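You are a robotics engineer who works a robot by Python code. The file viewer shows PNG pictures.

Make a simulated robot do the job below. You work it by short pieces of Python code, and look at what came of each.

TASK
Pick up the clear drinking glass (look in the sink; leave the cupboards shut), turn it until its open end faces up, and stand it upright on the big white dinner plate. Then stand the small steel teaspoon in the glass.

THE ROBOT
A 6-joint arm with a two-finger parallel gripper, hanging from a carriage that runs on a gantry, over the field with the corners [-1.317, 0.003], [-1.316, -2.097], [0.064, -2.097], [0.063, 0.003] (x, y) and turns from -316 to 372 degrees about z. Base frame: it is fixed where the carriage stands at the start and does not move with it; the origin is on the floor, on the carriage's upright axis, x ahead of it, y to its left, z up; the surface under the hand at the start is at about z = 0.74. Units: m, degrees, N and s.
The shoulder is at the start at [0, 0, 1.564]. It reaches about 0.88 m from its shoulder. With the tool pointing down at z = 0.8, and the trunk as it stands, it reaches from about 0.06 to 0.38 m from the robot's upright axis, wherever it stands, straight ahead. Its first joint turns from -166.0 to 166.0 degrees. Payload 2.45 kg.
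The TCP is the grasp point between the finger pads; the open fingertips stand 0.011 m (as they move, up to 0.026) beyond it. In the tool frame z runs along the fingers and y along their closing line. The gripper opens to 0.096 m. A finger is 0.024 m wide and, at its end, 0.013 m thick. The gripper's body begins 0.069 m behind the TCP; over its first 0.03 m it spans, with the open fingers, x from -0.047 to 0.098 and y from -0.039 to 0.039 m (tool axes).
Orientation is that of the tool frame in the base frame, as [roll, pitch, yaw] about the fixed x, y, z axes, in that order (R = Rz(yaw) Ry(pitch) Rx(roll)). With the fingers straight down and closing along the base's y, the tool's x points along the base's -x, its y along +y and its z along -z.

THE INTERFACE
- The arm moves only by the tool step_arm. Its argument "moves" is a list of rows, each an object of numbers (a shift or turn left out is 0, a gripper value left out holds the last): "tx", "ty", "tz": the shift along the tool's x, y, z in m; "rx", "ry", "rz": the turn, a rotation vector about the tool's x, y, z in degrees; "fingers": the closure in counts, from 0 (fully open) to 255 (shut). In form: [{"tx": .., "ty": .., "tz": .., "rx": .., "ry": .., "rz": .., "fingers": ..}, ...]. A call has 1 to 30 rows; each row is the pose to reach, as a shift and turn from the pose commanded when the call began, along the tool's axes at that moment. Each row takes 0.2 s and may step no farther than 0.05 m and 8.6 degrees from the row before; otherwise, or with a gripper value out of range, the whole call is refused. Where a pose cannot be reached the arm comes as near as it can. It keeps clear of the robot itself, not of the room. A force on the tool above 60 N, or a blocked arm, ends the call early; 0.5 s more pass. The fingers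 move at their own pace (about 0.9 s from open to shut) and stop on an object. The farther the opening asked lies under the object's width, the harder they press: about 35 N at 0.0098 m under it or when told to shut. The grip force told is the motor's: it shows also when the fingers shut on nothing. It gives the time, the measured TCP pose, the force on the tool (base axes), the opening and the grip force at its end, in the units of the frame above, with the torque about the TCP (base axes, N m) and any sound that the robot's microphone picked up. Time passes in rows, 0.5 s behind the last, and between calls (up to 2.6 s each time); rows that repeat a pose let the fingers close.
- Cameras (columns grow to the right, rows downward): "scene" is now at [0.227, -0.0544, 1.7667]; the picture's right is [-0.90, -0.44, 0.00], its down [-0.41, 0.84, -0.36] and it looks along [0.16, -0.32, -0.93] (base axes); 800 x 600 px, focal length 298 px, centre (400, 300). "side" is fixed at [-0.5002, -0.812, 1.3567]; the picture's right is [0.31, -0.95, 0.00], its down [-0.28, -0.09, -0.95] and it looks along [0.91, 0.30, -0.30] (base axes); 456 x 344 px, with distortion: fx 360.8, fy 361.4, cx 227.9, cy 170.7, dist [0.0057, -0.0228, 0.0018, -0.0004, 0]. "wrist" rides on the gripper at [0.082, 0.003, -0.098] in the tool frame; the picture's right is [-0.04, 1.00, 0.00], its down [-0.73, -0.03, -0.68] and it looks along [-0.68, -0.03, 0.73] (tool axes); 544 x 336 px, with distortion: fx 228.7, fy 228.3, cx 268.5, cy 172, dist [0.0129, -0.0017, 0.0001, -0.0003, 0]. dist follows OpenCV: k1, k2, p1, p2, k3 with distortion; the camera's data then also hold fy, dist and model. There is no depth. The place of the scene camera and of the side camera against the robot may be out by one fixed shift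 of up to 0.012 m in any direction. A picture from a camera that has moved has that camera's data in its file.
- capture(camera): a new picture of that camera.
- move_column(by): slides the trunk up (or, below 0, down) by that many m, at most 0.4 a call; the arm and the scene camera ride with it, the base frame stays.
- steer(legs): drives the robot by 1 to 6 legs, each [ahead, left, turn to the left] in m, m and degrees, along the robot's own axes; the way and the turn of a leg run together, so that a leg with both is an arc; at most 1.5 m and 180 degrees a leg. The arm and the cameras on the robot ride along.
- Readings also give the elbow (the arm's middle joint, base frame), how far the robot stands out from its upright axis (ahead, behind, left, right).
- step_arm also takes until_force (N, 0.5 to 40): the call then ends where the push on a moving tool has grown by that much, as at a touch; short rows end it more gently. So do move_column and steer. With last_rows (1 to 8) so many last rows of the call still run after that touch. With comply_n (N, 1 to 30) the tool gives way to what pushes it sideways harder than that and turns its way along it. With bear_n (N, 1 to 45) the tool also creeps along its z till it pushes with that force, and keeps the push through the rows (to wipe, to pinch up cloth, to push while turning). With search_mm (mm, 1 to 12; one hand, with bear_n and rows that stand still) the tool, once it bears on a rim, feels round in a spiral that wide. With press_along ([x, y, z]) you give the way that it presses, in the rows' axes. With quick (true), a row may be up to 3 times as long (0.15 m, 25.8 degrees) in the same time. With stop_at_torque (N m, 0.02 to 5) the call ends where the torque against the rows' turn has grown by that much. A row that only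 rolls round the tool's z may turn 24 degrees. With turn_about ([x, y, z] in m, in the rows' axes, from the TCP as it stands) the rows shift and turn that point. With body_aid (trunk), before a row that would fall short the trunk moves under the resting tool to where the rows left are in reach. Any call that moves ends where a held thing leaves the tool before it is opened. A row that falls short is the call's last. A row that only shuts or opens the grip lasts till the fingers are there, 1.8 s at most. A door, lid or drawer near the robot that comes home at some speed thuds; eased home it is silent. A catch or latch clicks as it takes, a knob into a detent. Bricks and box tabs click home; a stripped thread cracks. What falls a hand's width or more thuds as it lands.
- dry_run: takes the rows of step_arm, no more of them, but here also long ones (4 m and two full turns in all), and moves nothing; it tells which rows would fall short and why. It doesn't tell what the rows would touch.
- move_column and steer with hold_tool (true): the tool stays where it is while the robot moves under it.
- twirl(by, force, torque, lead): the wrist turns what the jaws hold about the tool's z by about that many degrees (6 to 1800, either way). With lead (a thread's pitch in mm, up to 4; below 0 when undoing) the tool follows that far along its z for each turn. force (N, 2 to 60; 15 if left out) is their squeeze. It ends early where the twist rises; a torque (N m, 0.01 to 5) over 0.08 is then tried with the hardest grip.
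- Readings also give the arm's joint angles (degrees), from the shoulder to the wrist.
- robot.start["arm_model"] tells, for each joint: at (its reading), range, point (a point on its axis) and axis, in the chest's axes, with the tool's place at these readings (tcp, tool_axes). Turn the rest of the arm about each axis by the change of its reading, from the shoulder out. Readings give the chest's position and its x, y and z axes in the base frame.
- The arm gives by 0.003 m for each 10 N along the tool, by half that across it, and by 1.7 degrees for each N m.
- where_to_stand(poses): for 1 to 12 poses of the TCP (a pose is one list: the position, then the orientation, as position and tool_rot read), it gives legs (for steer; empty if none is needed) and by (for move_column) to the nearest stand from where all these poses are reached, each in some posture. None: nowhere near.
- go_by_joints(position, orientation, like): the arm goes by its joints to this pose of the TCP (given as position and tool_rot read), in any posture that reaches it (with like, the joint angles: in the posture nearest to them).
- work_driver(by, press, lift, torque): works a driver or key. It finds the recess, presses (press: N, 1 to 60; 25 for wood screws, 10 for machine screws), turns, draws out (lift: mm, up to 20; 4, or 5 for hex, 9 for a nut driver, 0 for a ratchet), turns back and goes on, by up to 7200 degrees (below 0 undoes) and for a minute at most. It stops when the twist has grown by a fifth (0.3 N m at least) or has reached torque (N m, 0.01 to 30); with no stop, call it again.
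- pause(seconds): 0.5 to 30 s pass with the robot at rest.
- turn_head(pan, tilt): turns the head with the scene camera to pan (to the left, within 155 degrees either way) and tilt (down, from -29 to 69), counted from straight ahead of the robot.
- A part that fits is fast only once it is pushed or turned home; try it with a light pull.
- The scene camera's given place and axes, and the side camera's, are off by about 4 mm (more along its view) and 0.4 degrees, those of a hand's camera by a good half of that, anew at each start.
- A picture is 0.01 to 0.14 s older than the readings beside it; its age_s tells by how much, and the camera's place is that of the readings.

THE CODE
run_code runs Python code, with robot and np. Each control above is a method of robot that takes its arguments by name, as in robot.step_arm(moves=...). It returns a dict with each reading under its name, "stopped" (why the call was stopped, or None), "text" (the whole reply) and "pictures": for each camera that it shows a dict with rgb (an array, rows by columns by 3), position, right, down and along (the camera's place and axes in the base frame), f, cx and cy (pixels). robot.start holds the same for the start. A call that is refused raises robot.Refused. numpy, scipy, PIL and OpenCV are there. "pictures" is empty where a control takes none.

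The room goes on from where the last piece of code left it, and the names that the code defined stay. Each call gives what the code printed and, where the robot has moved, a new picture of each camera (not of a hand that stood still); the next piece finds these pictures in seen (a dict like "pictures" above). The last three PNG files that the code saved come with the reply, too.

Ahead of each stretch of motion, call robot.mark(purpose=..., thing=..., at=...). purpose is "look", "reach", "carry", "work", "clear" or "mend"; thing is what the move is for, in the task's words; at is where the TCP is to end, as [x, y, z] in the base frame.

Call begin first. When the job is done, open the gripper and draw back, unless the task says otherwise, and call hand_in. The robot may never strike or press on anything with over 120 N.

Request:
begin()

```text
The code runs in /workdir/runs/start0.
time: 0.0
position: [0.3661, -0.0603, 0.9993]
tool_rot: [179.9, -0.1, 179.9]
wrist_force: [0.1, -0.7, -0.2]
ft_torque: [-0.01, 0.0, 0.01]
gripper_width: 0.096
gripper_force: 0.0
joint angles: [9.4, 4.7, 0.0, 93.6, 0.0, -98.2, -9.4]
elbow: [0.0623, -0.014, 1.2141]
trunk travel left (down, up): [-0.518, 0.084]
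robot x, y, heading: [-0.0006, -0.0026, 0.1]
stands out: [0.413, 0.094, 0.094, 0.13]
chest position: [0.001, 0.0002, 1.5632]
chest axes: [[1.0, 0.0, 0.0], [0.0, 1.0, 0.0], [0.0, 0.0, 1.0]]
head pan, tilt: [-63.6, 68.8]
at 0 s; pictures: scene, wrist, side
```

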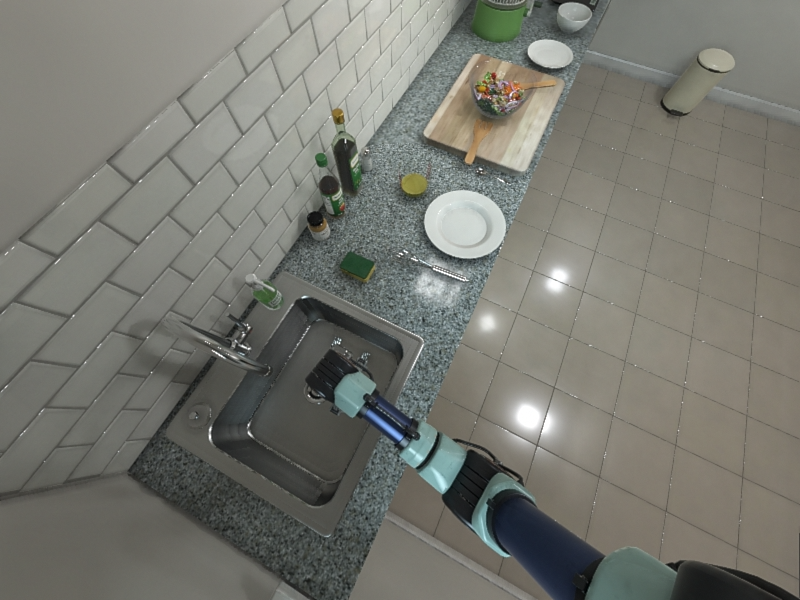

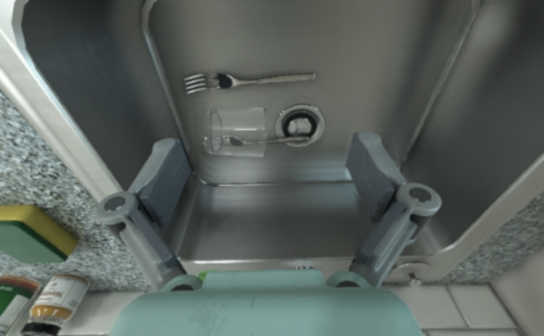

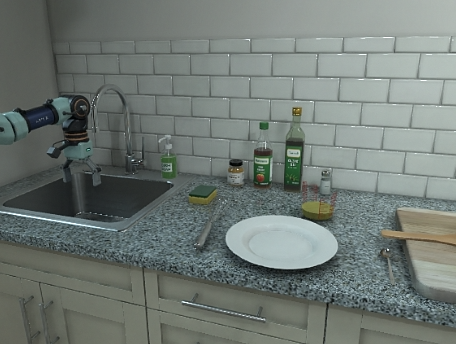

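```python
from PIL import Image
import cv2, json
s=robot.start
for k,v in s.items():
    if k not in('pictures',): print(k,':',v)
for n,p in s['pictures'].items():
    print(n,{k:(v if k!='rgb' else v.shape) for k,v in p.items()})
def crop(p,box,scale,name):
    im=Image.fromarray(p['rgb'] if isinstance(p,dict) else p).crop(box)
    im=im.resize((int(im.width*scale),int(im.height*scale)),Image.BICUBIC); im.save(name)
P0=s['pictures']
crop(P0['wrist'],(160,50,360,200),6,'a.png')
crop(P0['scene'],(380,130,560,310),6,'b.png')
crop(P0['side'],(170,170,456,330),4,'c.png')
```

```text
stopped : None
text : time: 0.0
position: [0.3661, -0.0603, 0.9993]
tool_rot: [179.9, -0.1, 179.9]
wrist_force: [0.1, -0.7, -0.2]
ft_torque: [-0.01, 0.0, 0.01]
gripper_width: 0.096
gripper_force: 0.0
joint angles: [9.4, 4.7, 0.0, 93.6, 0.0, -98.2, -9.4]
elbow: [0.0623, -0.014, 1.2141]
trunk travel left (down, up): [-0.518, 0.084]
robot x, y, heading: [-0.0006, -0.0026, 0.1]
stands out: [0.413, 0.094, 0.094, 0.13]
chest position: [0.001, 0.0002, 1.5632]
chest axes: [[1.0, 0.0, 0.0], [0.0, 1.0, 0.0], [0.0, 0.0, 1.0]]
head pan, tilt: [-63.6, 68.8]
time : 0.0
position : [0.3661, -0.0603, 0.9993]
tool_rot : [179.9, -0.1, 179.9]
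wrist_force : [0.1, -0.7, -0.2]
ft_torque : [-0.01, 0.0, 0.01]
gripper_width : 0.096
gripper_force : 0.0
joint angles : [9.4, 4.7, 0.0, 93.6, 0.0, -98.2, -9.4]
elbow : [0.0623, -0.014, 1.2141]
trunk travel left (down, up) : [-0.518, 0.084]
robot x, y, heading : [-0.0006, -0.0026, 0.1]
stands out : [0.413, 0.094, 0.094, 0.13]
chest position : [0.001, 0.0002, 1.5632]
chest axes : [[1.0, 0.0, 0.0], [0.0, 1.0, 0.0], [0.0, 0.0, 1.0]]
head pan, tilt : [-63.6, 68.8]
arm_model : {'at': [9.41, 4.67, 0.0, 93.58, 0.0, -98.25, -9.41], 'range': [[-164.0, 164.0], [-66.0, 124.0], [0.0, 0.0], [2.0, 147.0], [-164.0, 164.0], [-115.0, 55.0], [-172.0, 172.0]], 'point': [[0.0, 0.0, 0.1009], [0.0, 0.0, 0.0], [0.0085, -0.0014, -0.1058], [0.0643, -0.0106, -0.3498], [0.1644, -0.0272, -0.372], [0.3663, -0.0607, -0.3423], [0.3663, -0.0607, -0.4123]], 'axis': [[0.0, 0.0, -1.0], [-0.1634, -0.9866, 0.0], [0.0, 0.0, 0.0], [-0.1634, -0.9866, 0.0], [0.9764, -0.1617, 0.1434], [-0.1634, -0.9866, 0.0], [0.0, 0.0, -1.0]], 'slides': [False, False, False, False, False, False, False], 'tcp': [0.3663, -0.0607, -0.5639], 'tool_axes': [[-1.0, 0.0, 0.0], [0.0, 1.0, 0.0], [0.0, 0.0, -1.0]]}
scene {'position': array([ 0.227 , -0.0544,  1.7667]), 'right': array([-0.896 , -0.4441,  0.    ]), 'down': array([-0.4139,  0.8351, -0.3624]), 'along': array([ 0.1609, -0.3247, -0.932 ]), 'f': 297.9, 'cx': 400.0, 'cy': 300.0, 'age_s': 0.027, 'rgb': (600, 800, 3)}
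wrist {'position': array([ 0.2842, -0.0568,  1.0977]), 'right': array([4.130e-02, 9.992e-01, 2.000e-04]), 'down': array([ 0.7337, -0.0305,  0.6789]), 'along': array([ 0.6783, -0.0278, -0.7343]), 'f': 228.7, 'cx': 268.5, 'cy': 172.0, 'fy': 228.3, 'dist': array([ 0.0129, -0.0017,  0.0001, -0.0003,  0.    ]), 'model': 'radial', 'age_s': 0.034, 'rgb': (336, 544, 3)}
side {'position': array([-0.5002, -0.812 ,  1.3567]), 'right': array([ 0.313 , -0.9497,  0.    ]), 'down': array([-0.2827, -0.0932, -0.9547]), 'along': array([ 0.9067,  0.2988, -0.2976]), 'f': 360.8, 'cx': 227.9, 'cy': 170.7, 'fy': 361.4, 'dist': array([ 0.0057, -0.0228,  0.0018, -0.0004,  0.    ]), 'model': 'radial', 'age_s': 0.101, 'rgb': (344, 456, 3)}
at 0 s; pictures: a.png, b.png, c.png
```

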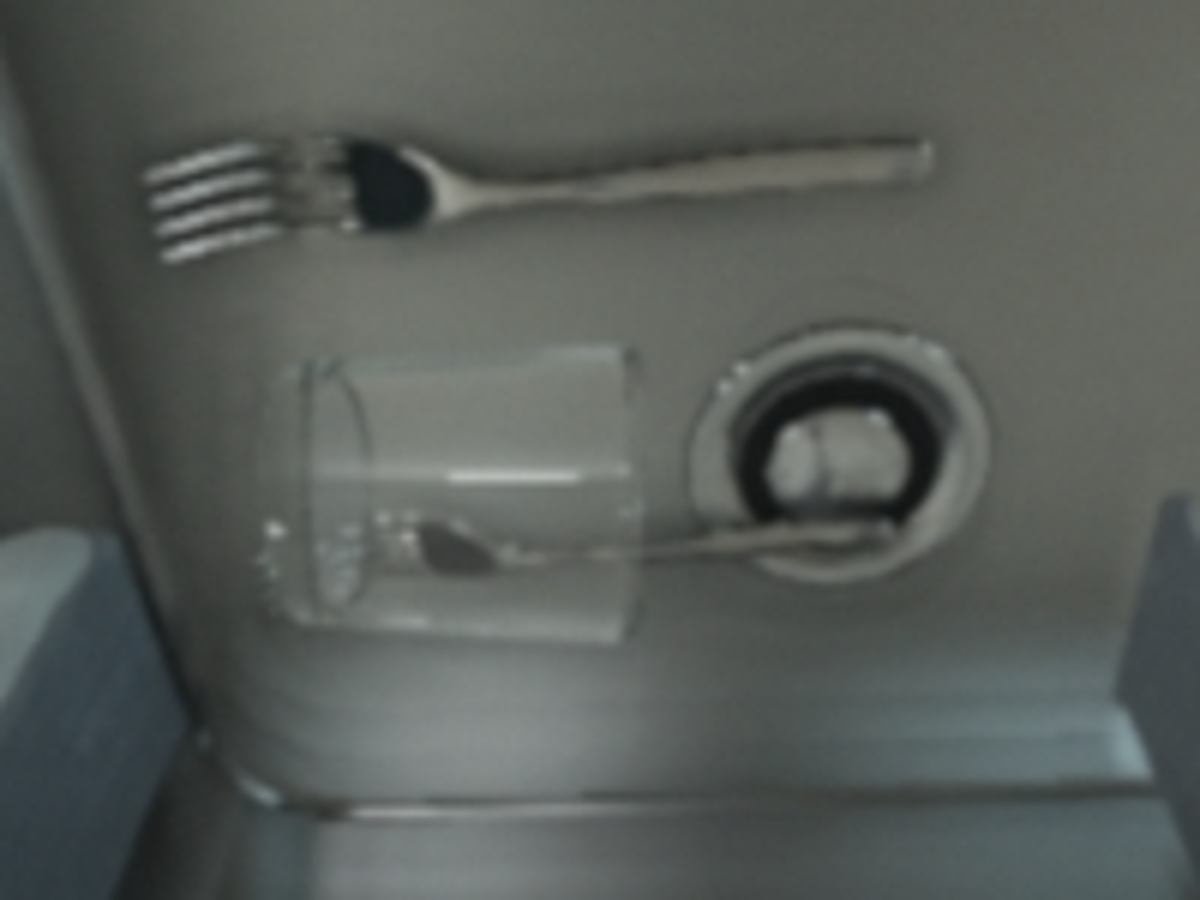

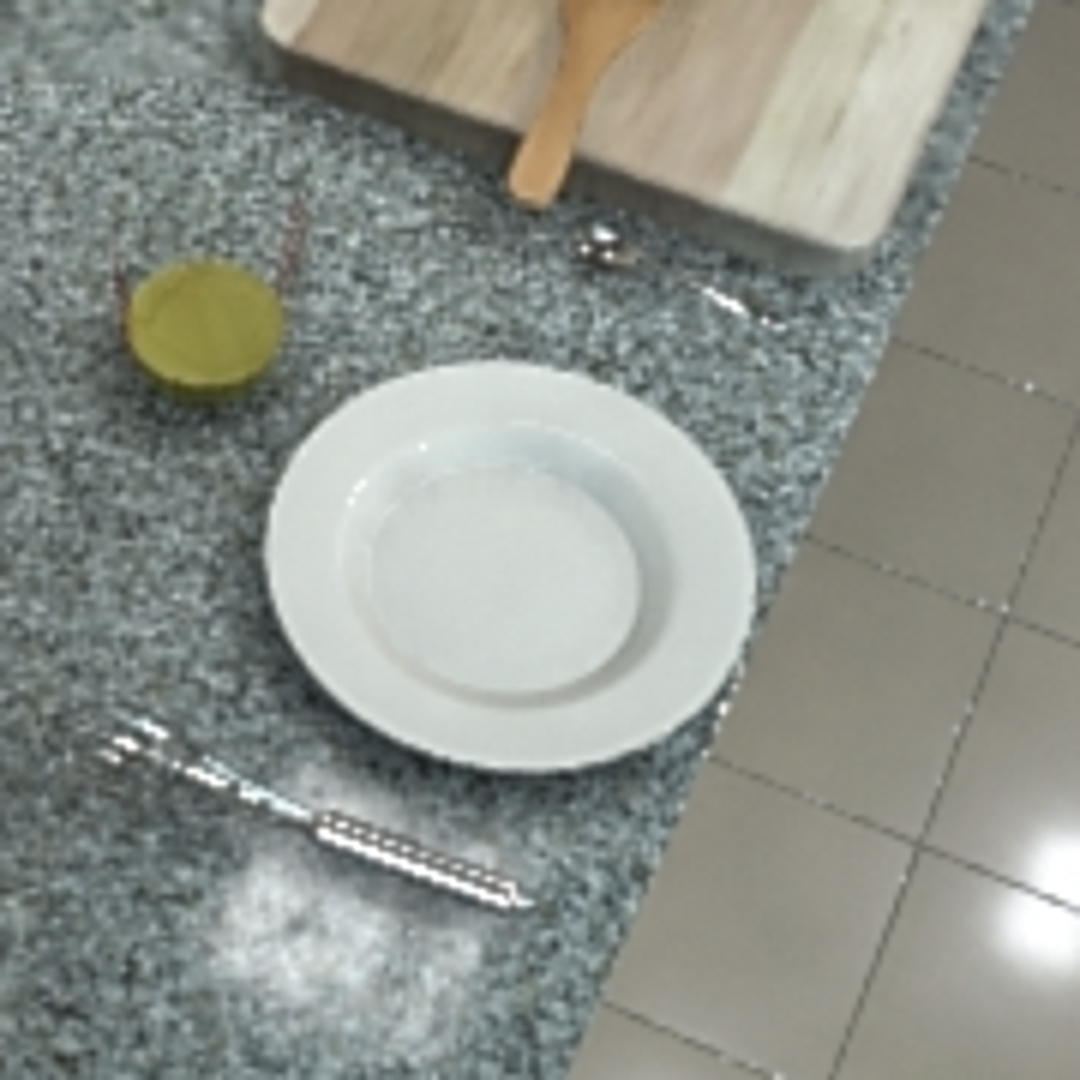

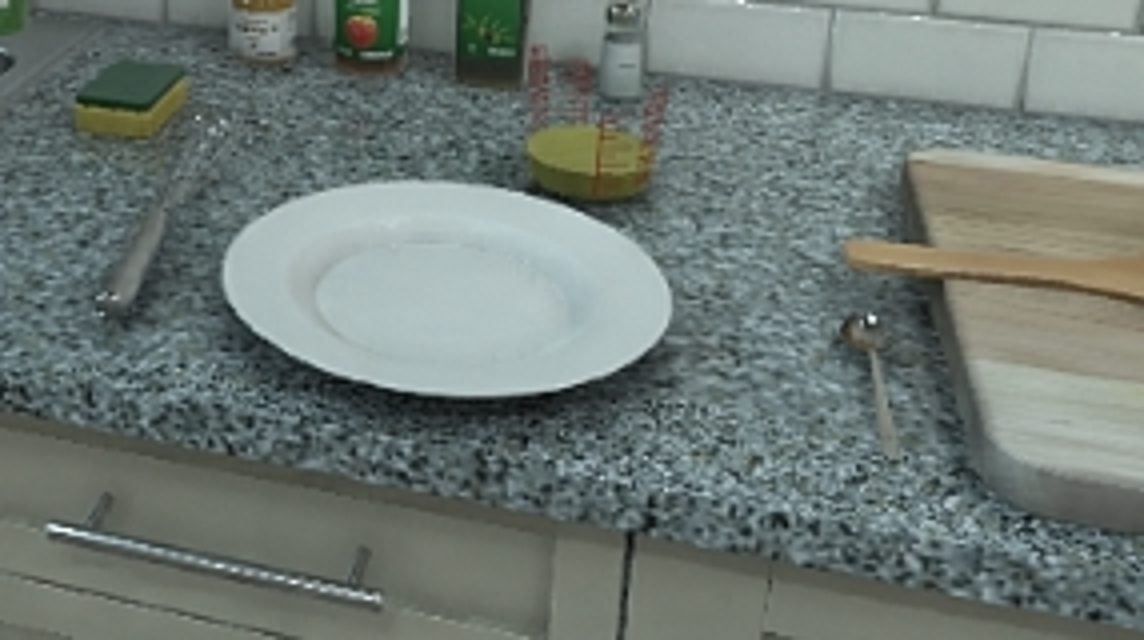

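```python
def avg(cam,n=8):
    ims=[]
    for i in range(n):
        r=robot.capture(camera=cam); p=r['pictures'][cam]; ims.append(p['rgb'].astype(float))
    q=dict(p); q['rgb']=np.clip(np.mean(ims,0),0,255).astype(np.uint8); return q
def ray(p,u,v):
    K=np.array([[p['f'],0,p['cx']],[0,p.get('fy',p['f']),p['cy']],[0,0,1.]])
    d=np.array(p.get('dist',np.zeros(5)),float)
    xy=cv2.undistortPoints(np.array([[[u,v]]],float),K,d)[0,0]
    r=xy[0]*np.array(p['right'])+xy[1]*np.array(p['down'])+np.array(p['along'])
    return np.array(p['position']),r/np.linalg.norm(r)
def onz(p,u,v,z):
    o,r=ray(p,u,v); return o+r*(z-o[2])/r[2]
def proj(p,X):
    X=np.atleast_2d(X)-np.array(p['position'])
    c=np.stack([X@np.array(p['right']),X@np.array(p['down']),X@np.array(p['along'])],1)
    K=np.array([[p['f'],0,p['cx']],[0,p.get('fy',p['f']),p['cy']],[0,0,1.]])
    d=np.array(p.get('dist',np.zeros(5)),float)
    return cv2.projectPoints(c,np.zeros(3),np.zeros(3),K,d)[0][:,0]
def tri(obs):
    A=np.zeros((3,3));b=np.zeros(3)
    rs=[ray(*o) for o in obs]
    for o,r in rs:
        M=np.eye(3)-np.outer(r,r);A+=M;b+=M@o
    X=np.linalg.solve(A,b)
    return X,[round(float(np.linalg.norm(np.cross(X-o,r))),4) for o,r in rs]
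A0={c:avg(c) for c in ('scene','wrist','side')}
crop(A0['scene'],(270,290,420,440),7,'a.png')
crop(A0['wrist'],(0,0,544,336),2.5,'b.png')
crop(A0['side'],(0,70,230,250),5,'c.png')
print(robot.capture(camera='side')['text'])
```

```text
taken
at 0 s; pictures: a.png, b.png, c.png
```

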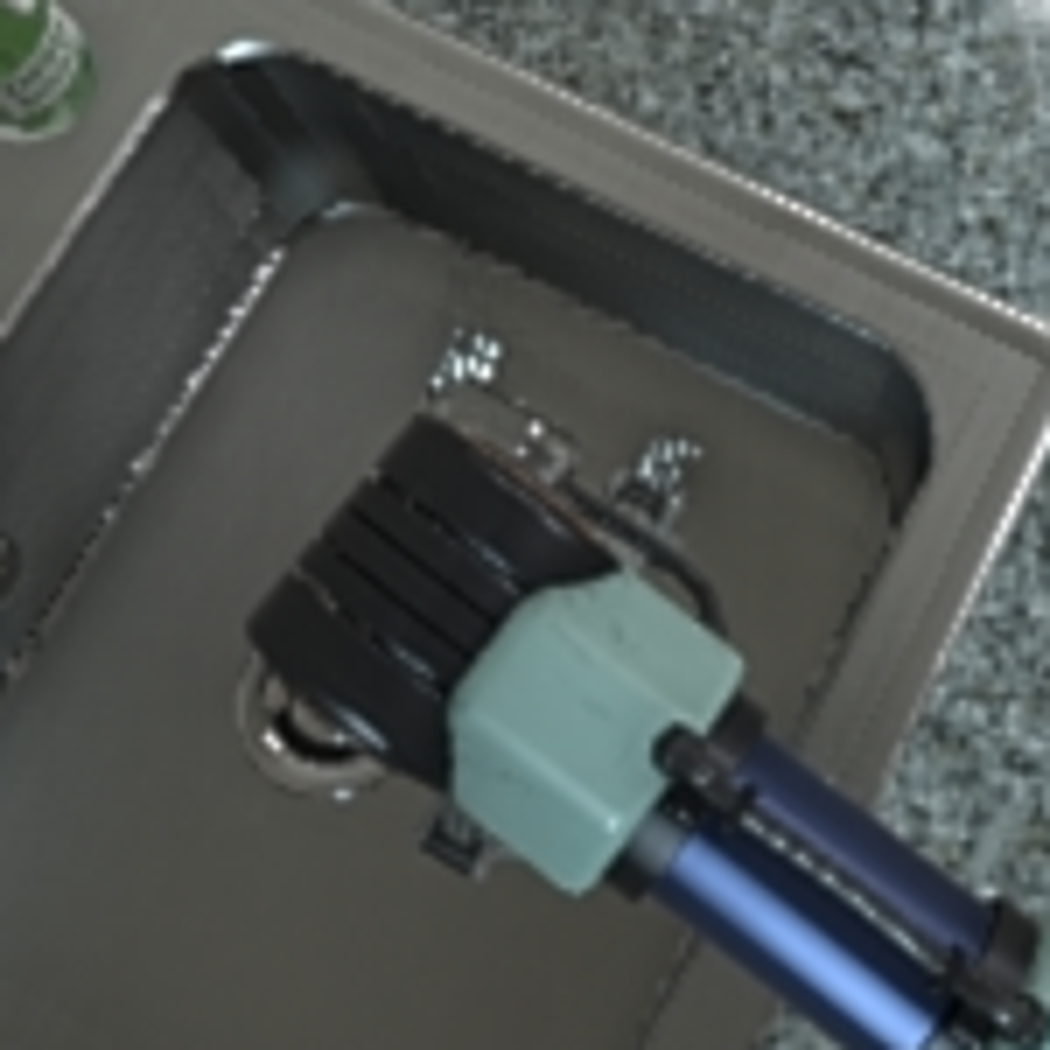

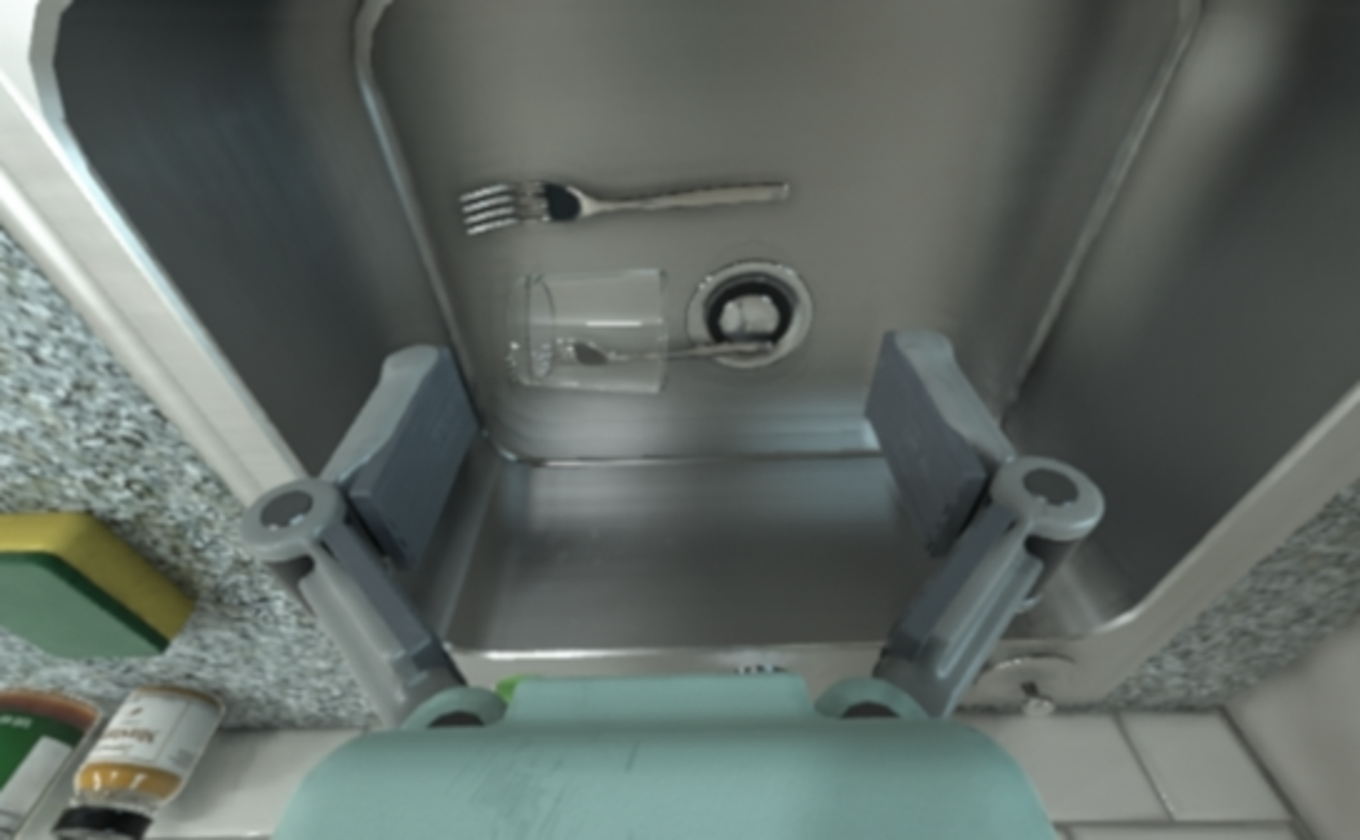

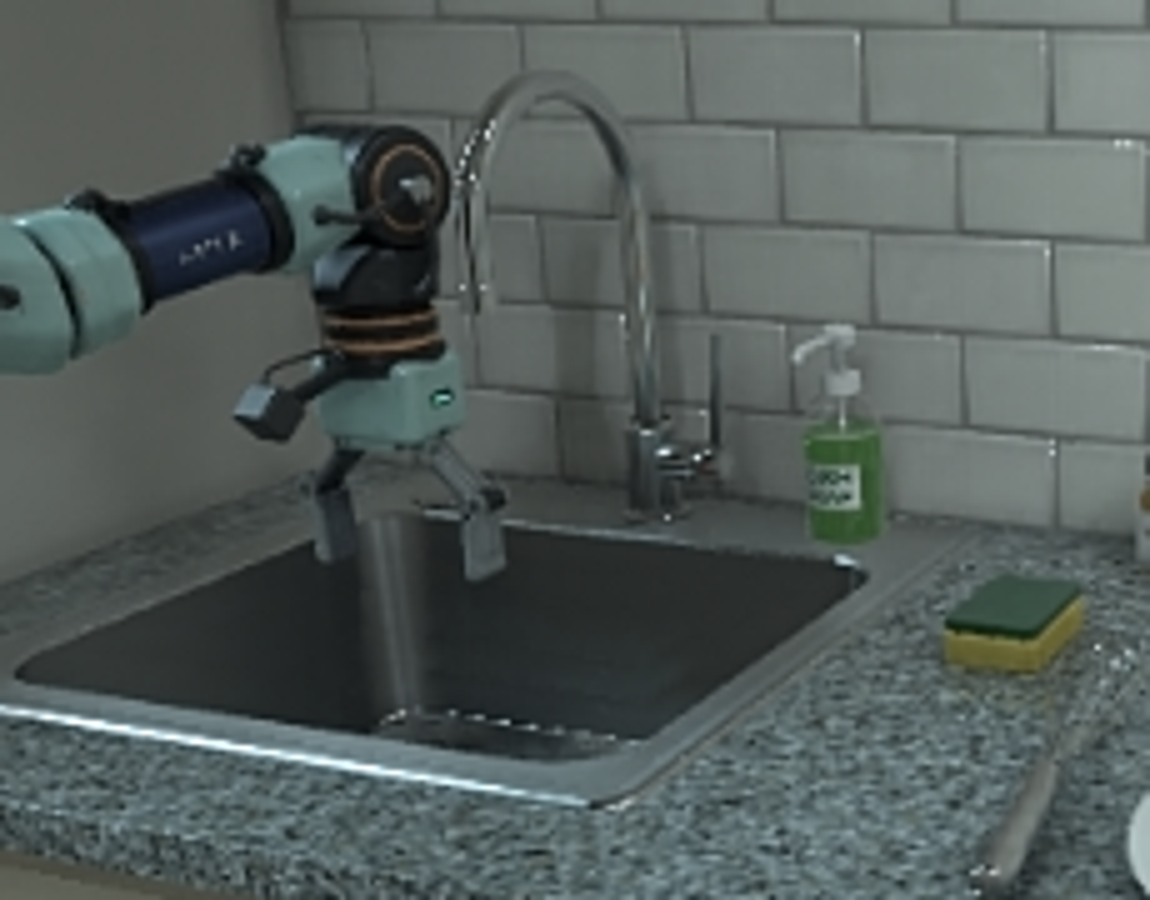

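```python
S,W,D=A0['scene'],A0['wrist'],A0['side']
np.set_printoptions(precision=4,suppress=True)
print('fork1 tines',tri([(W,186,84),(S,366.4,353)]))
print('fork2 tines',tri([(W,204.5,141),(S,338.3,339)]))
print('spoon bowl',tri([(S,380+605/6,130+248/6),(D,170+860/4,170+332/4)]))
print('spoon end',tri([(S,380+785/6,130+328/6),(D,170+895/4,170+458/4)]))
print('knife end',tri([(S,380+528/6,130+903/6),(D,170+108/4,170+308/4)]))
print('wood handle end',tri([(S,380+530/6,130+203/6),(D,170+846/4,170+254/4)]))
print('sink outer corner',tri([(S,424,340),(D,600/5,70+806/5)]))
print('plate well ctr',tri([(S,380+507/6,130+583/6),(D,170+443/4,170+303/4)]))
print('faucet tip',tri([(S,267,370),(D,475/5,70+312/5)]))
print('faucet top',tri([(S,190,333),(D,545/5,70+75/5)]))
print('faucet base',tri([(S,240,353),(D,648/5,70+515/5)]))
for z in (0.74,):
    for n,uv in dict(drain=(300,125.5),f1end=(315,77),f1t=(186,84),f2t=(204.5,141),f2e=(309,138)).items(): print(n,onz(W,*uv,z))
for z in (0.77,0.775):
    for uv in [(160+290/6,50+368/6),(160+630/6,50+345/6),(160+625/6,50+642/6),(160+290/6,50+622/6)]: print(z,onz(W,*uv,z))
for n,uv in dict(a=(303,296),b=(403,345),c=(325,507),d=(210,437),e=(350,317),f=(385,400),g=(255,360)).items(): print(n,onz(S,*uv,0.91))
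for n,uv in dict(a=(318,320),b=(395,353),c=(248,428),d=(320,485),e=(290,352),f=(355,335),g=(375,410)).items(): print('floor',n,onz(S,*uv,0.745))
```

```text
fork1 tines (array([ 0.4157, -0.1831,  0.7594]), [0.0021, 0.0021])
fork2 tines (array([ 0.5324, -0.1863,  0.7383]), [0.0027, 0.0027])
spoon bowl (array([ 0.3312, -0.9289,  0.9218]), [0.0026, 0.0026])
spoon end (array([ 0.2143, -0.9351,  0.9114]), [0.0016, 0.0016])
knife end (array([ 0.2114, -0.4998,  0.9243]), [0.0005, 0.0005])
wood handle end (array([ 0.3818, -0.9205,  0.9449]), [0.0005, 0.0005])
sink outer corner (array([ 0.251 , -0.265 ,  0.9129]), [0.0073, 0.0073])
plate well ctr (array([ 0.2961, -0.6864,  0.9148]), [0.0006, 0.0006])
faucet tip (array([ 0.5181, -0.0047,  1.1163]), [0.0071, 0.0071])
faucet top (array([ 0.6067, -0.0103,  1.2682]), [0.0037, 0.0037])
faucet base (array([0.7102, 0.0034, 0.9116]), [0.0059, 0.0059])
drain [ 0.5034 -0.0093  0.74  ]
f1end [0.4187 0.0092 0.74  ]
f1t [ 0.4214 -0.1917  0.74  ]
f2t [ 0.5297 -0.1879  0.74  ]
f2e [0.531 0.009 0.74 ]
0.77 [ 0.4537 -0.1579  0.77  ]
0.77 [ 0.4507 -0.069   0.77  ]
0.77 [ 0.549  -0.0756  0.77  ]
0.77 [ 0.537  -0.1764  0.77  ]
0.775 [ 0.4511 -0.1563  0.775 ]
0.775 [ 0.4482 -0.0688  0.775 ]
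0.775 [ 0.5449 -0.0753  0.775 ]
0.775 [ 0.5332 -0.1746  0.775 ]
a [ 0.6504 -0.2312  0.91  ]
b [ 0.3046 -0.2307  0.91  ]
c [0.2986 0.2115 0.91  ]
d [0.6496 0.2127 0.91  ]
e [ 0.4857 -0.2365  0.91  ]
f [ 0.2815 -0.0723  0.91  ]
g [ 0.6649 -0.0035  0.91  ]
floor a [ 0.6327 -0.2108  0.745 ]
floor b [ 0.3319 -0.2273  0.745 ]
floor c [0.6405 0.1905 0.745 ]
floor d [0.3546 0.2221 0.745 ]
floor e [ 0.6576 -0.0697  0.745 ]
floor f [ 0.4866 -0.2216  0.745 ]
floor g [ 0.3068 -0.0343  0.745 ]
at 0 s; pictures: none, as the robot has not moved
```

```python
from scipy.spatial.transform import Rotation as Ro, Slerp
from scipy.optimize import least_squares
def enh(p,box,scale,name=None,lo=1,hi=99.7):
    a=p['rgb'][box[1]:box[3],box[0]:box[2]].astype(float)
    l,h=np.percentile(a,lo),np.percentile(a,hi)
    a=np.clip((a-l)/(h-l),0,1)*255
    a=cv2.resize(a.astype(np.uint8),None,fx=scale,fy=scale,interpolation=cv2.INTER_CUBIC)
    if name: Image.fromarray(a).save(name)
    return a
def circ(c,ax,r,n=60):
    ax=np.array(ax,float)/np.linalg.norm(ax); u=np.cross(ax,[0.3,0.2,0.9]);u/=np.linalg.norm(u);v=np.cross(ax,u)
    t=np.linspace(0,2*np.pi,n,endpoint=False)
    return np.array(c)+r*(np.outer(np.cos(t),u)+np.outer(np.sin(t),v))
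def overlay(p,box,scale,ptsl,name,**k):
    a=enh(p,box,scale,**k).copy()
    cols=[(255,0,0),(0,255,0),(0,120,255),(255,255,0),(255,0,255)]
    for i,pts in enumerate(ptsl):
        for u,v in proj(p,pts):
            cv2.circle(a,(int((u+0.5-box[0])*scale),int((v+0.5-box[1])*scale)),2,cols[i%5],-1)
    Image.fromarray(a).save(name)
enh(W,(190,95,290,170),11,'a.png')
am=robot.start['arm_model']
q0=np.array(am['at']);pts=np.array(am['point']);axs=np.array(am['axis']);rng=np.array(am['range'])
J=[0,1,3,4,5,6]
def fk(q):
    R=np.eye(3);t=np.zeros(3);P=[]
    for i in range(7):
        P.append(R@pts[i]+t)
        if i==2: continue
        Ri=Ro.from_rotvec(axs[i]/np.linalg.norm(axs[i])*np.radians(q[i]-q0[i])).as_matrix()
        t=t+R@(pts[i]-Ri@pts[i]);R=R@Ri
    return R@np.array(am['tcp'])+t,R@np.array(am['tool_axes']).T,np.array(P)
def ik(p,R,chest,qi,head=0):
    H=Ro.from_euler('z',head,degrees=True).as_matrix()
    pl=H.T@(np.array(p)-chest);Rl=H.T@R
    def f(x):
        q=np.zeros(7);q[J]=x
        a,b,_=fk(q);return np.r_[a-pl,0.2*Ro.from_matrix(b@Rl.T).as_rotvec()]
    x0=np.clip(np.array(qi)[J],rng[J,0]+.01,rng[J,1]-.01)
    r=least_squares(f,x0,bounds=(rng[J,0],rng[J,1]),x_scale=50)
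    q=np.zeros(7);q[J]=r.x
    return q,np.linalg.norm(r.fun),fk(q)[2]@H.T+chest
def frame(z,x):
    z=np.array(z,float);z/=np.linalg.norm(z);x=np.array(x,float);x-=z*(x@z);x/=np.linalg.norm(x)
    return np.stack([x,np.cross(z,x),z],1)
for a in (35,45):
  ar=np.radians(a)
  Rg=frame([0,-np.sin(ar),-np.cos(ar)],[0,-np.cos(ar),np.sin(ar)])
  for ch in ([0,0,1.363],[0,0,1.33],[0,0,1.30],[0.05,0,1.363]):
    q,e,P=ik([0.49,-0.12,0.777],Rg,np.array(ch),q0);print(a,ch,q.round(0),round(e,4),P[3],P[4],P[5])
  q,e,P=ik([0.39,-0.09,1.08],Rg,np.array([0,0,1.563]),q0);print('pre',q.round(0),round(e,4),P[3],P[4],P[5])
  for yaw in (0,30,60,90):
    Rp=Ro.from_euler('z',yaw,degrees=True).as_matrix()@frame([np.cos(ar),0,-np.sin(ar)],[-np.sin(ar),0,-np.cos(ar)])
    for ch in ([0,-0.69,1.563],[-0.15,-0.69,1.563],[0,-0.85,1.563],[-0.1,-0.85,1.5]):
        q,e,P=ik([0.296,-0.686,0.97],Rp,np.array(ch),q0);print('  place',yaw,ch,q.round(0),round(e,4),P[3],P[5])
```

```text
35 [0, 0, 1.363] [ -1.  29.   0.  45. -36. -78. -81.] 0.0 [0.206  0.003  1.0729] [0.2903 0.0042 1.0123] [0.49   0.0071 0.9585]
35 [0, 0, 1.33] [ -1.  27.   0.  56. -35. -85. -85.] 0.0 [0.1924 0.0028 1.0307] [0.2847 0.0042 0.9829] [0.49   0.0071 0.9585]
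35 [0, 0, 1.3] [ -1.  26.   0.  64. -35. -90. -89.] 0.0 [0.1862 0.0027 0.9968] [0.2832 0.0041 0.9597] [0.49   0.0071 0.9585]
35 [0.05, 0, 1.363] [ -1.  18.   0.  64. -35. -84. -85.] 0.0 [0.1942 0.0024 1.0377] [0.2853 0.0038 0.9878] [0.49   0.0071 0.9585]
pre [  -5.    9.    0.   96.  -36. -105.  -94.] 0.0 [0.0882 0.0084 1.2184] [0.1911 0.0182 1.2082] [0.39   0.0371 1.2615]
  place 0 [0, -0.69, 1.563] [ -2. -32.   0. 100.  -7. -14.   8.] 0.0 [-0.1548 -0.6954  1.2427] [ 0.1145 -0.686   1.0971]
  place 0 [-0.15, -0.69, 1.563] [ -1.  -9.   0.  85.  -2. -21.   2.] 0.0 [-0.171  -0.6903  1.2078] [ 0.1145 -0.686   1.0971]
  place 0 [0, -0.85, 1.563] [-55. -19.   0.  93. -58. -52.  84.] 0.0 [-0.0469 -0.9171  1.2167] [ 0.1145 -0.686   1.0971]
  place 0 [-0.1, -0.85, 1.5] [-37. -11.   0.  99. -42. -48.  55.] 0.0 [-0.1257 -0.8696  1.1457] [ 0.1145 -0.686   1.0971]
  place 30 [0, -0.69, 1.563] [ 32. -25.   0.  97.  59. -57. -90.] 0.0 [-0.0967 -0.6295  1.226 ] [ 0.1388 -0.7768  1.0971]
  place 30 [-0.15, -0.69, 1.563] [ 17.  -3.   0.  79.  55. -47. -76.] 0.0 [-0.1347 -0.6945  1.2075] [ 0.1388 -0.7768  1.0971]
  place 30 [0, -0.85, 1.563] [-28. -26.   0.  97.   6. -17.  -7.] 0.0 [-0.1061 -0.9059  1.228 ] [ 0.1388 -0.7768  1.0971]
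  place 30 [-0.1, -0.85, 1.5] [-17. -14.   0. 102.  19. -34. -23.] 0.0 [-0.1499 -0.8653  1.148 ] [ 0.1388 -0.7768  1.0971]
  place 60 [0, -0.69, 1.563] [  37.  -11.    0.   86.   55.  -87. -106.] 0.0 [-0.0234 -0.6725  1.2084] [ 0.2052 -0.8432  1.0971]
  place 60 [-0.15, -0.69, 1.563] [  23.   12.    0.   61.   58.  -75. -101.] 0.0 [-0.0506 -0.7328  1.224 ] [ 0.2052 -0.8432  1.0971]
  place 60 [0, -0.85, 1.563] [ -2. -18.   0.  92.  58. -55. -85.] 0.0 [-0.077  -0.8525  1.2156] [ 0.2052 -0.8432  1.0971]
  place 60 [-0.1, -0.85, 1.5] [ -1.  -5.   0.  93.  51. -64. -73.] 0.0 [-0.0973 -0.8499  1.1442] [ 0.2052 -0.8432  1.0971]
  place 90 [0, -0.69, 1.563] [  31.    4.    0.   71.   47. -105. -121.] 0.0 [ 0.0528 -0.7216  1.2125] [ 0.296  -0.8675  1.0971]
  place 90 [-0.15, -0.69, 1.563] [  22.   40.    0.   13.   50.  -83. -132.] 0.0047 [ 0.0872 -0.784   1.315 ] [ 0.2913 -0.8651  1.1016]
  place 90 [0, -0.85, 1.563] [   3.   -4.    0.   80.   55.  -85. -104.] 0.0 [ 0.0108 -0.8506  1.2073] [ 0.296  -0.8675  1.0971]
  place 90 [-0.1, -0.85, 1.5] [  3.  10.   0.  76.  55. -89. -95.] 0.0 [-0.0039 -0.8542  1.1574] [ 0.296  -0.8675  1.0971]
45 [0, 0, 1.363] [ -4.  34.   0.  32. -47. -76. -70.] 0.0 [0.2273 0.0171 1.0897] [0.3013 0.0226 1.0171] [0.49   0.0367 0.9337]
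45 [0, 0, 1.33] [ -4.  29.   0.  48. -45. -84. -78.] 0.0 [0.2029 0.0152 1.0381] [0.2891 0.0217 0.9805] [0.49   0.0367 0.9337]
45 [0, 0, 1.3] [ -4.  27.   0.  57. -45. -89. -83.] 0.0 [0.1921 0.0144 1.0008] [0.2848 0.0213 0.9546] [0.49   0.0367 0.9337]
45 [0.05, 0, 1.363] [ -5.  20.   0.  56. -45. -83. -77.] 0.0 [0.2049 0.013  1.0429] [0.2901 0.02   0.9839] [0.49   0.0367 0.9337]
pre [ -10.    9.    0.   91.  -46. -104.  -90.] 0.0 [0.0887 0.0152 1.2187] [0.1894 0.0324 1.2   ] [0.39   0.0667 1.2367]
  place 0 [0, -0.69, 1.563] [ -2. -30.   0. 106.  -2. -30.   3.] 0.0 [-0.1457 -0.6942  1.2384] [ 0.1393 -0.686   1.1267]
  place 0 [-0.15, -0.69, 1.563] [ -1.  -7.   0.  88.  -1. -37.   1.] 0.0 [-0.1561 -0.69    1.2072] [ 0.1393 -0.686   1.1267]
  place 0 [0, -0.85, 1.563] [-50. -19.   0.  98. -41. -55.  66.] 0.0 [-0.0504 -0.9093  1.2158] [ 0.1393 -0.686   1.1267]
  place 0 [-0.1, -0.85, 1.5] [-34.  -8.   0. 102. -28. -57.  42.] 0.0 [-0.1129 -0.8588  1.1445] [ 0.1393 -0.686   1.1267]
  place 30 [0, -0.69, 1.563] [ 25. -24.   0. 102.  44. -57. -73.] 0.0 [-0.1026 -0.6424  1.2256] [ 0.1603 -0.7643  1.1267]
  place 30 [-0.15, -0.69, 1.563] [ 13.  -2.   0.  84.  38. -52. -59.] 0.0 [-0.1268 -0.6955  1.208 ] [ 0.1603 -0.7643  1.1267]
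  place 30 [0, -0.85, 1.563] [-28. -24.   0. 102.   2. -33.  -3.] 0.0 [-0.0958 -0.9011  1.2241] [ 0.1603 -0.7643  1.1267]
  place 30 [-0.1, -0.85, 1.5] [-18. -11.   0. 104.  11. -49. -16.] 0.0 [-0.13   -0.8598  1.1456] [ 0.1603 -0.7643  1.1267]
  place 60 [0, -0.69, 1.563] [ 31. -12.   0.  94.  45. -85. -97.] 0.0 [-0.0346 -0.669   1.2095] [ 0.2177 -0.8217  1.1267]
  place 60 [-0.15, -0.69, 1.563] [ 20.  10.   0.  69.  46. -75. -91.] 0.0 [-0.0565 -0.7234  1.2213] [ 0.2177 -0.8217  1.1267]
  place 60 [0, -0.85, 1.563] [ -7. -18.   0.  98.  42. -57. -69.] 0.0 [-0.0731 -0.8595  1.2149] [ 0.2177 -0.8217  1.1267]
  place 60 [-0.1, -0.85, 1.5] [ -5.  -4.   0.  97.  38. -69. -61.] 0.0 [-0.0869 -0.8488  1.1444] [ 0.2177 -0.8217  1.1267]
  place 90 [0, -0.69, 1.563] [  27.    0.    0.   81.   40. -102. -116.] 0.0 [ 0.0339 -0.7075  1.2092] [ 0.296  -0.8427  1.1267]
  place 90 [-0.15, -0.69, 1.563] [  19.   28.    0.   41.   42.  -88. -118.] 0.0 [ 0.0394 -0.7548  1.2688] [ 0.296  -0.8427  1.1267]
  place 90 [0, -0.85, 1.563] [ -1.  -6.   0.  87.  45. -83. -95.] 0.0 [ 0.0006 -0.8499  1.2072] [ 0.296  -0.8427  1.1267]
  place 90 [-0.1, -0.85, 1.5] [ -1.   9.   0.  82.  45. -90. -88.] 0.0 [-0.0088 -0.8483  1.1561] [ 0.296  -0.8427  1.1267]
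at 0 s; pictures: a.png
```

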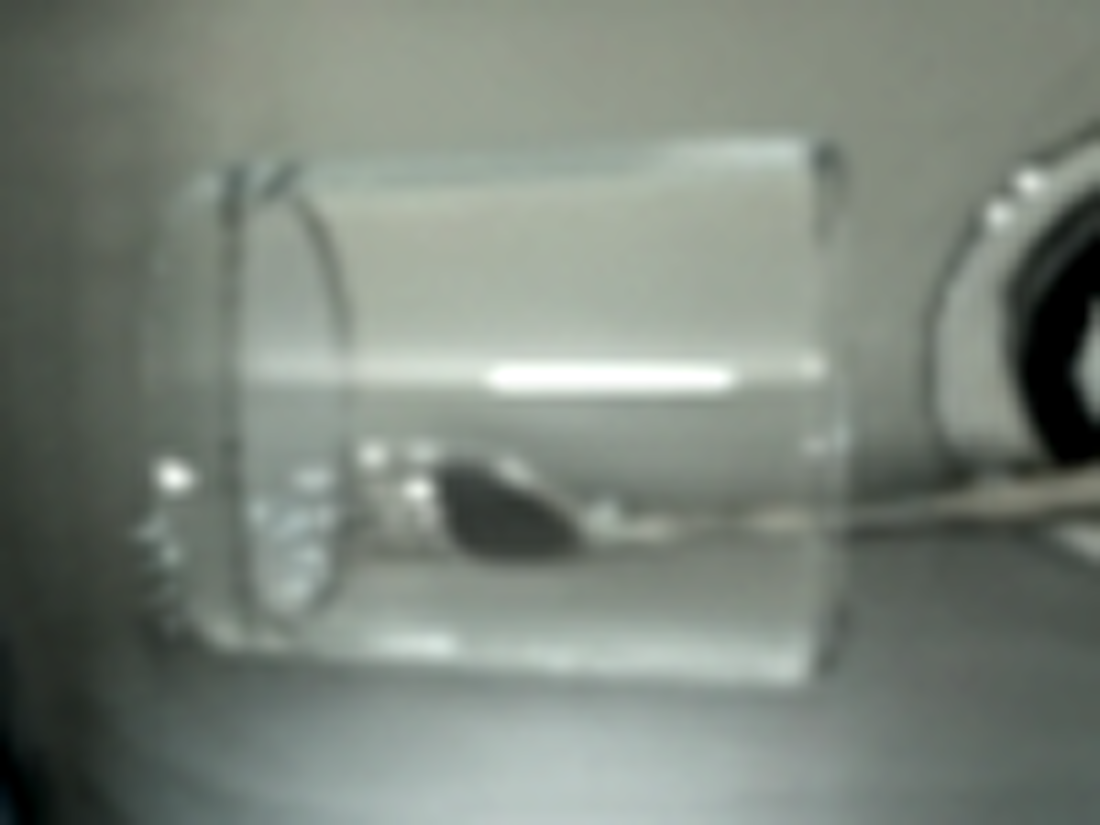

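```python
def px(box,sc,l): return np.array([[box[0]+u/sc-0.5,box[1]+v/sc-0.5] for u,v in l])
bx=(190,95,290,170)
obs0=dict(p=W,sil=px(bx,11,[(240,161),(400,152),(600,141),(790,131),(240,654),(420,664),(600,676),(790,688)]),
          rim=px(bx,11,[(838,145),(848,300),(848,440),(838,600),(815,682)]),
          base=px(bx,11,[(190,185),(155,260),(143,370),(150,520),(185,620)]))
def gmodel(x):
    cx,cy,cz,yaw,r0,r1,L=x[:7]
    t=np.arctan2(r1-r0,L)
    ax=np.array([-np.sin(yaw)*np.cos(t),np.cos(yaw)*np.cos(t),np.sin(t)])
    c=np.array([cx,cy,cz]);return c-ax*L/2,c+ax*L/2,ax,r0,r1,L
def gres(m,ob):
    b,t,ax,r0,r1,L=m;p=ob['p'];res=[]
    for u,v in ob['sil']:
        o,r=ray(p,u,v);n=np.cross(r,ax);n/=np.linalg.norm(n);d=abs((b-o)@n)
        sol=np.linalg.lstsq(np.stack([r,-ax],1),b-o,rcond=None)[0]
        res.append((d-(r0+(r1-r0)*sol[1]/L))/sol[0]*p['f'])
    for k,c,r in(('rim',t,r1),('base',b,r0)):
        if k in ob:
            cc=proj(p,circ(c,ax,r,720))
            for uv in ob[k]:
                i=np.argmin(np.linalg.norm(cc-uv,axis=1));tt=cc[(i+1)%720]-cc[i-1];tt/=np.linalg.norm(tt);dd=uv-cc[i]
                res.append(tt[0]*dd[1]-tt[1]*dd[0])
    return np.array(res)
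def f(x): return np.r_[gres(gmodel(x),obs0),(x[2]-(x[4]+x[5])/2-0.74)*3000]
r=least_squares(f,[0.49,-0.12,0.775,0,0.032,0.036,0.1],x_scale=0.01);print(r.x,np.degrees(r.x[3]),r.fun.round(1))
g=gmodel(r.x);gx=r.x;print(g)
overlay(W,bx,11,[circ(g[0],g[2],g[3]),circ(g[1],g[2],g[4])],'a.png')
overlay(S,(300,310,400,410),10,[circ(g[0],g[2],g[3]),circ(g[1],g[2],g[4])],'b.png')
```

```text
[ 0.4883 -0.1164  0.7783 -0.0153  0.0357  0.0409  0.0905] -0.8786452778881536 [ 0.1  0.2  0.1  0.1  0.3 -0.  -0.2 -0.4  0.3  0.1  0.1 -0.3  0.2 -0.7
 -0.2 -0.1  0.5  0.4  0. ]
(array([ 0.4876, -0.1616,  0.7757]), array([ 0.489 , -0.0712,  0.7809]), array([0.0153, 0.9982, 0.0576]), np.float64(0.03569066751018216), np.float64(0.040913448354987954), np.float64(0.09049578824728251))
at 0 s; pictures: a.png, b.png
```

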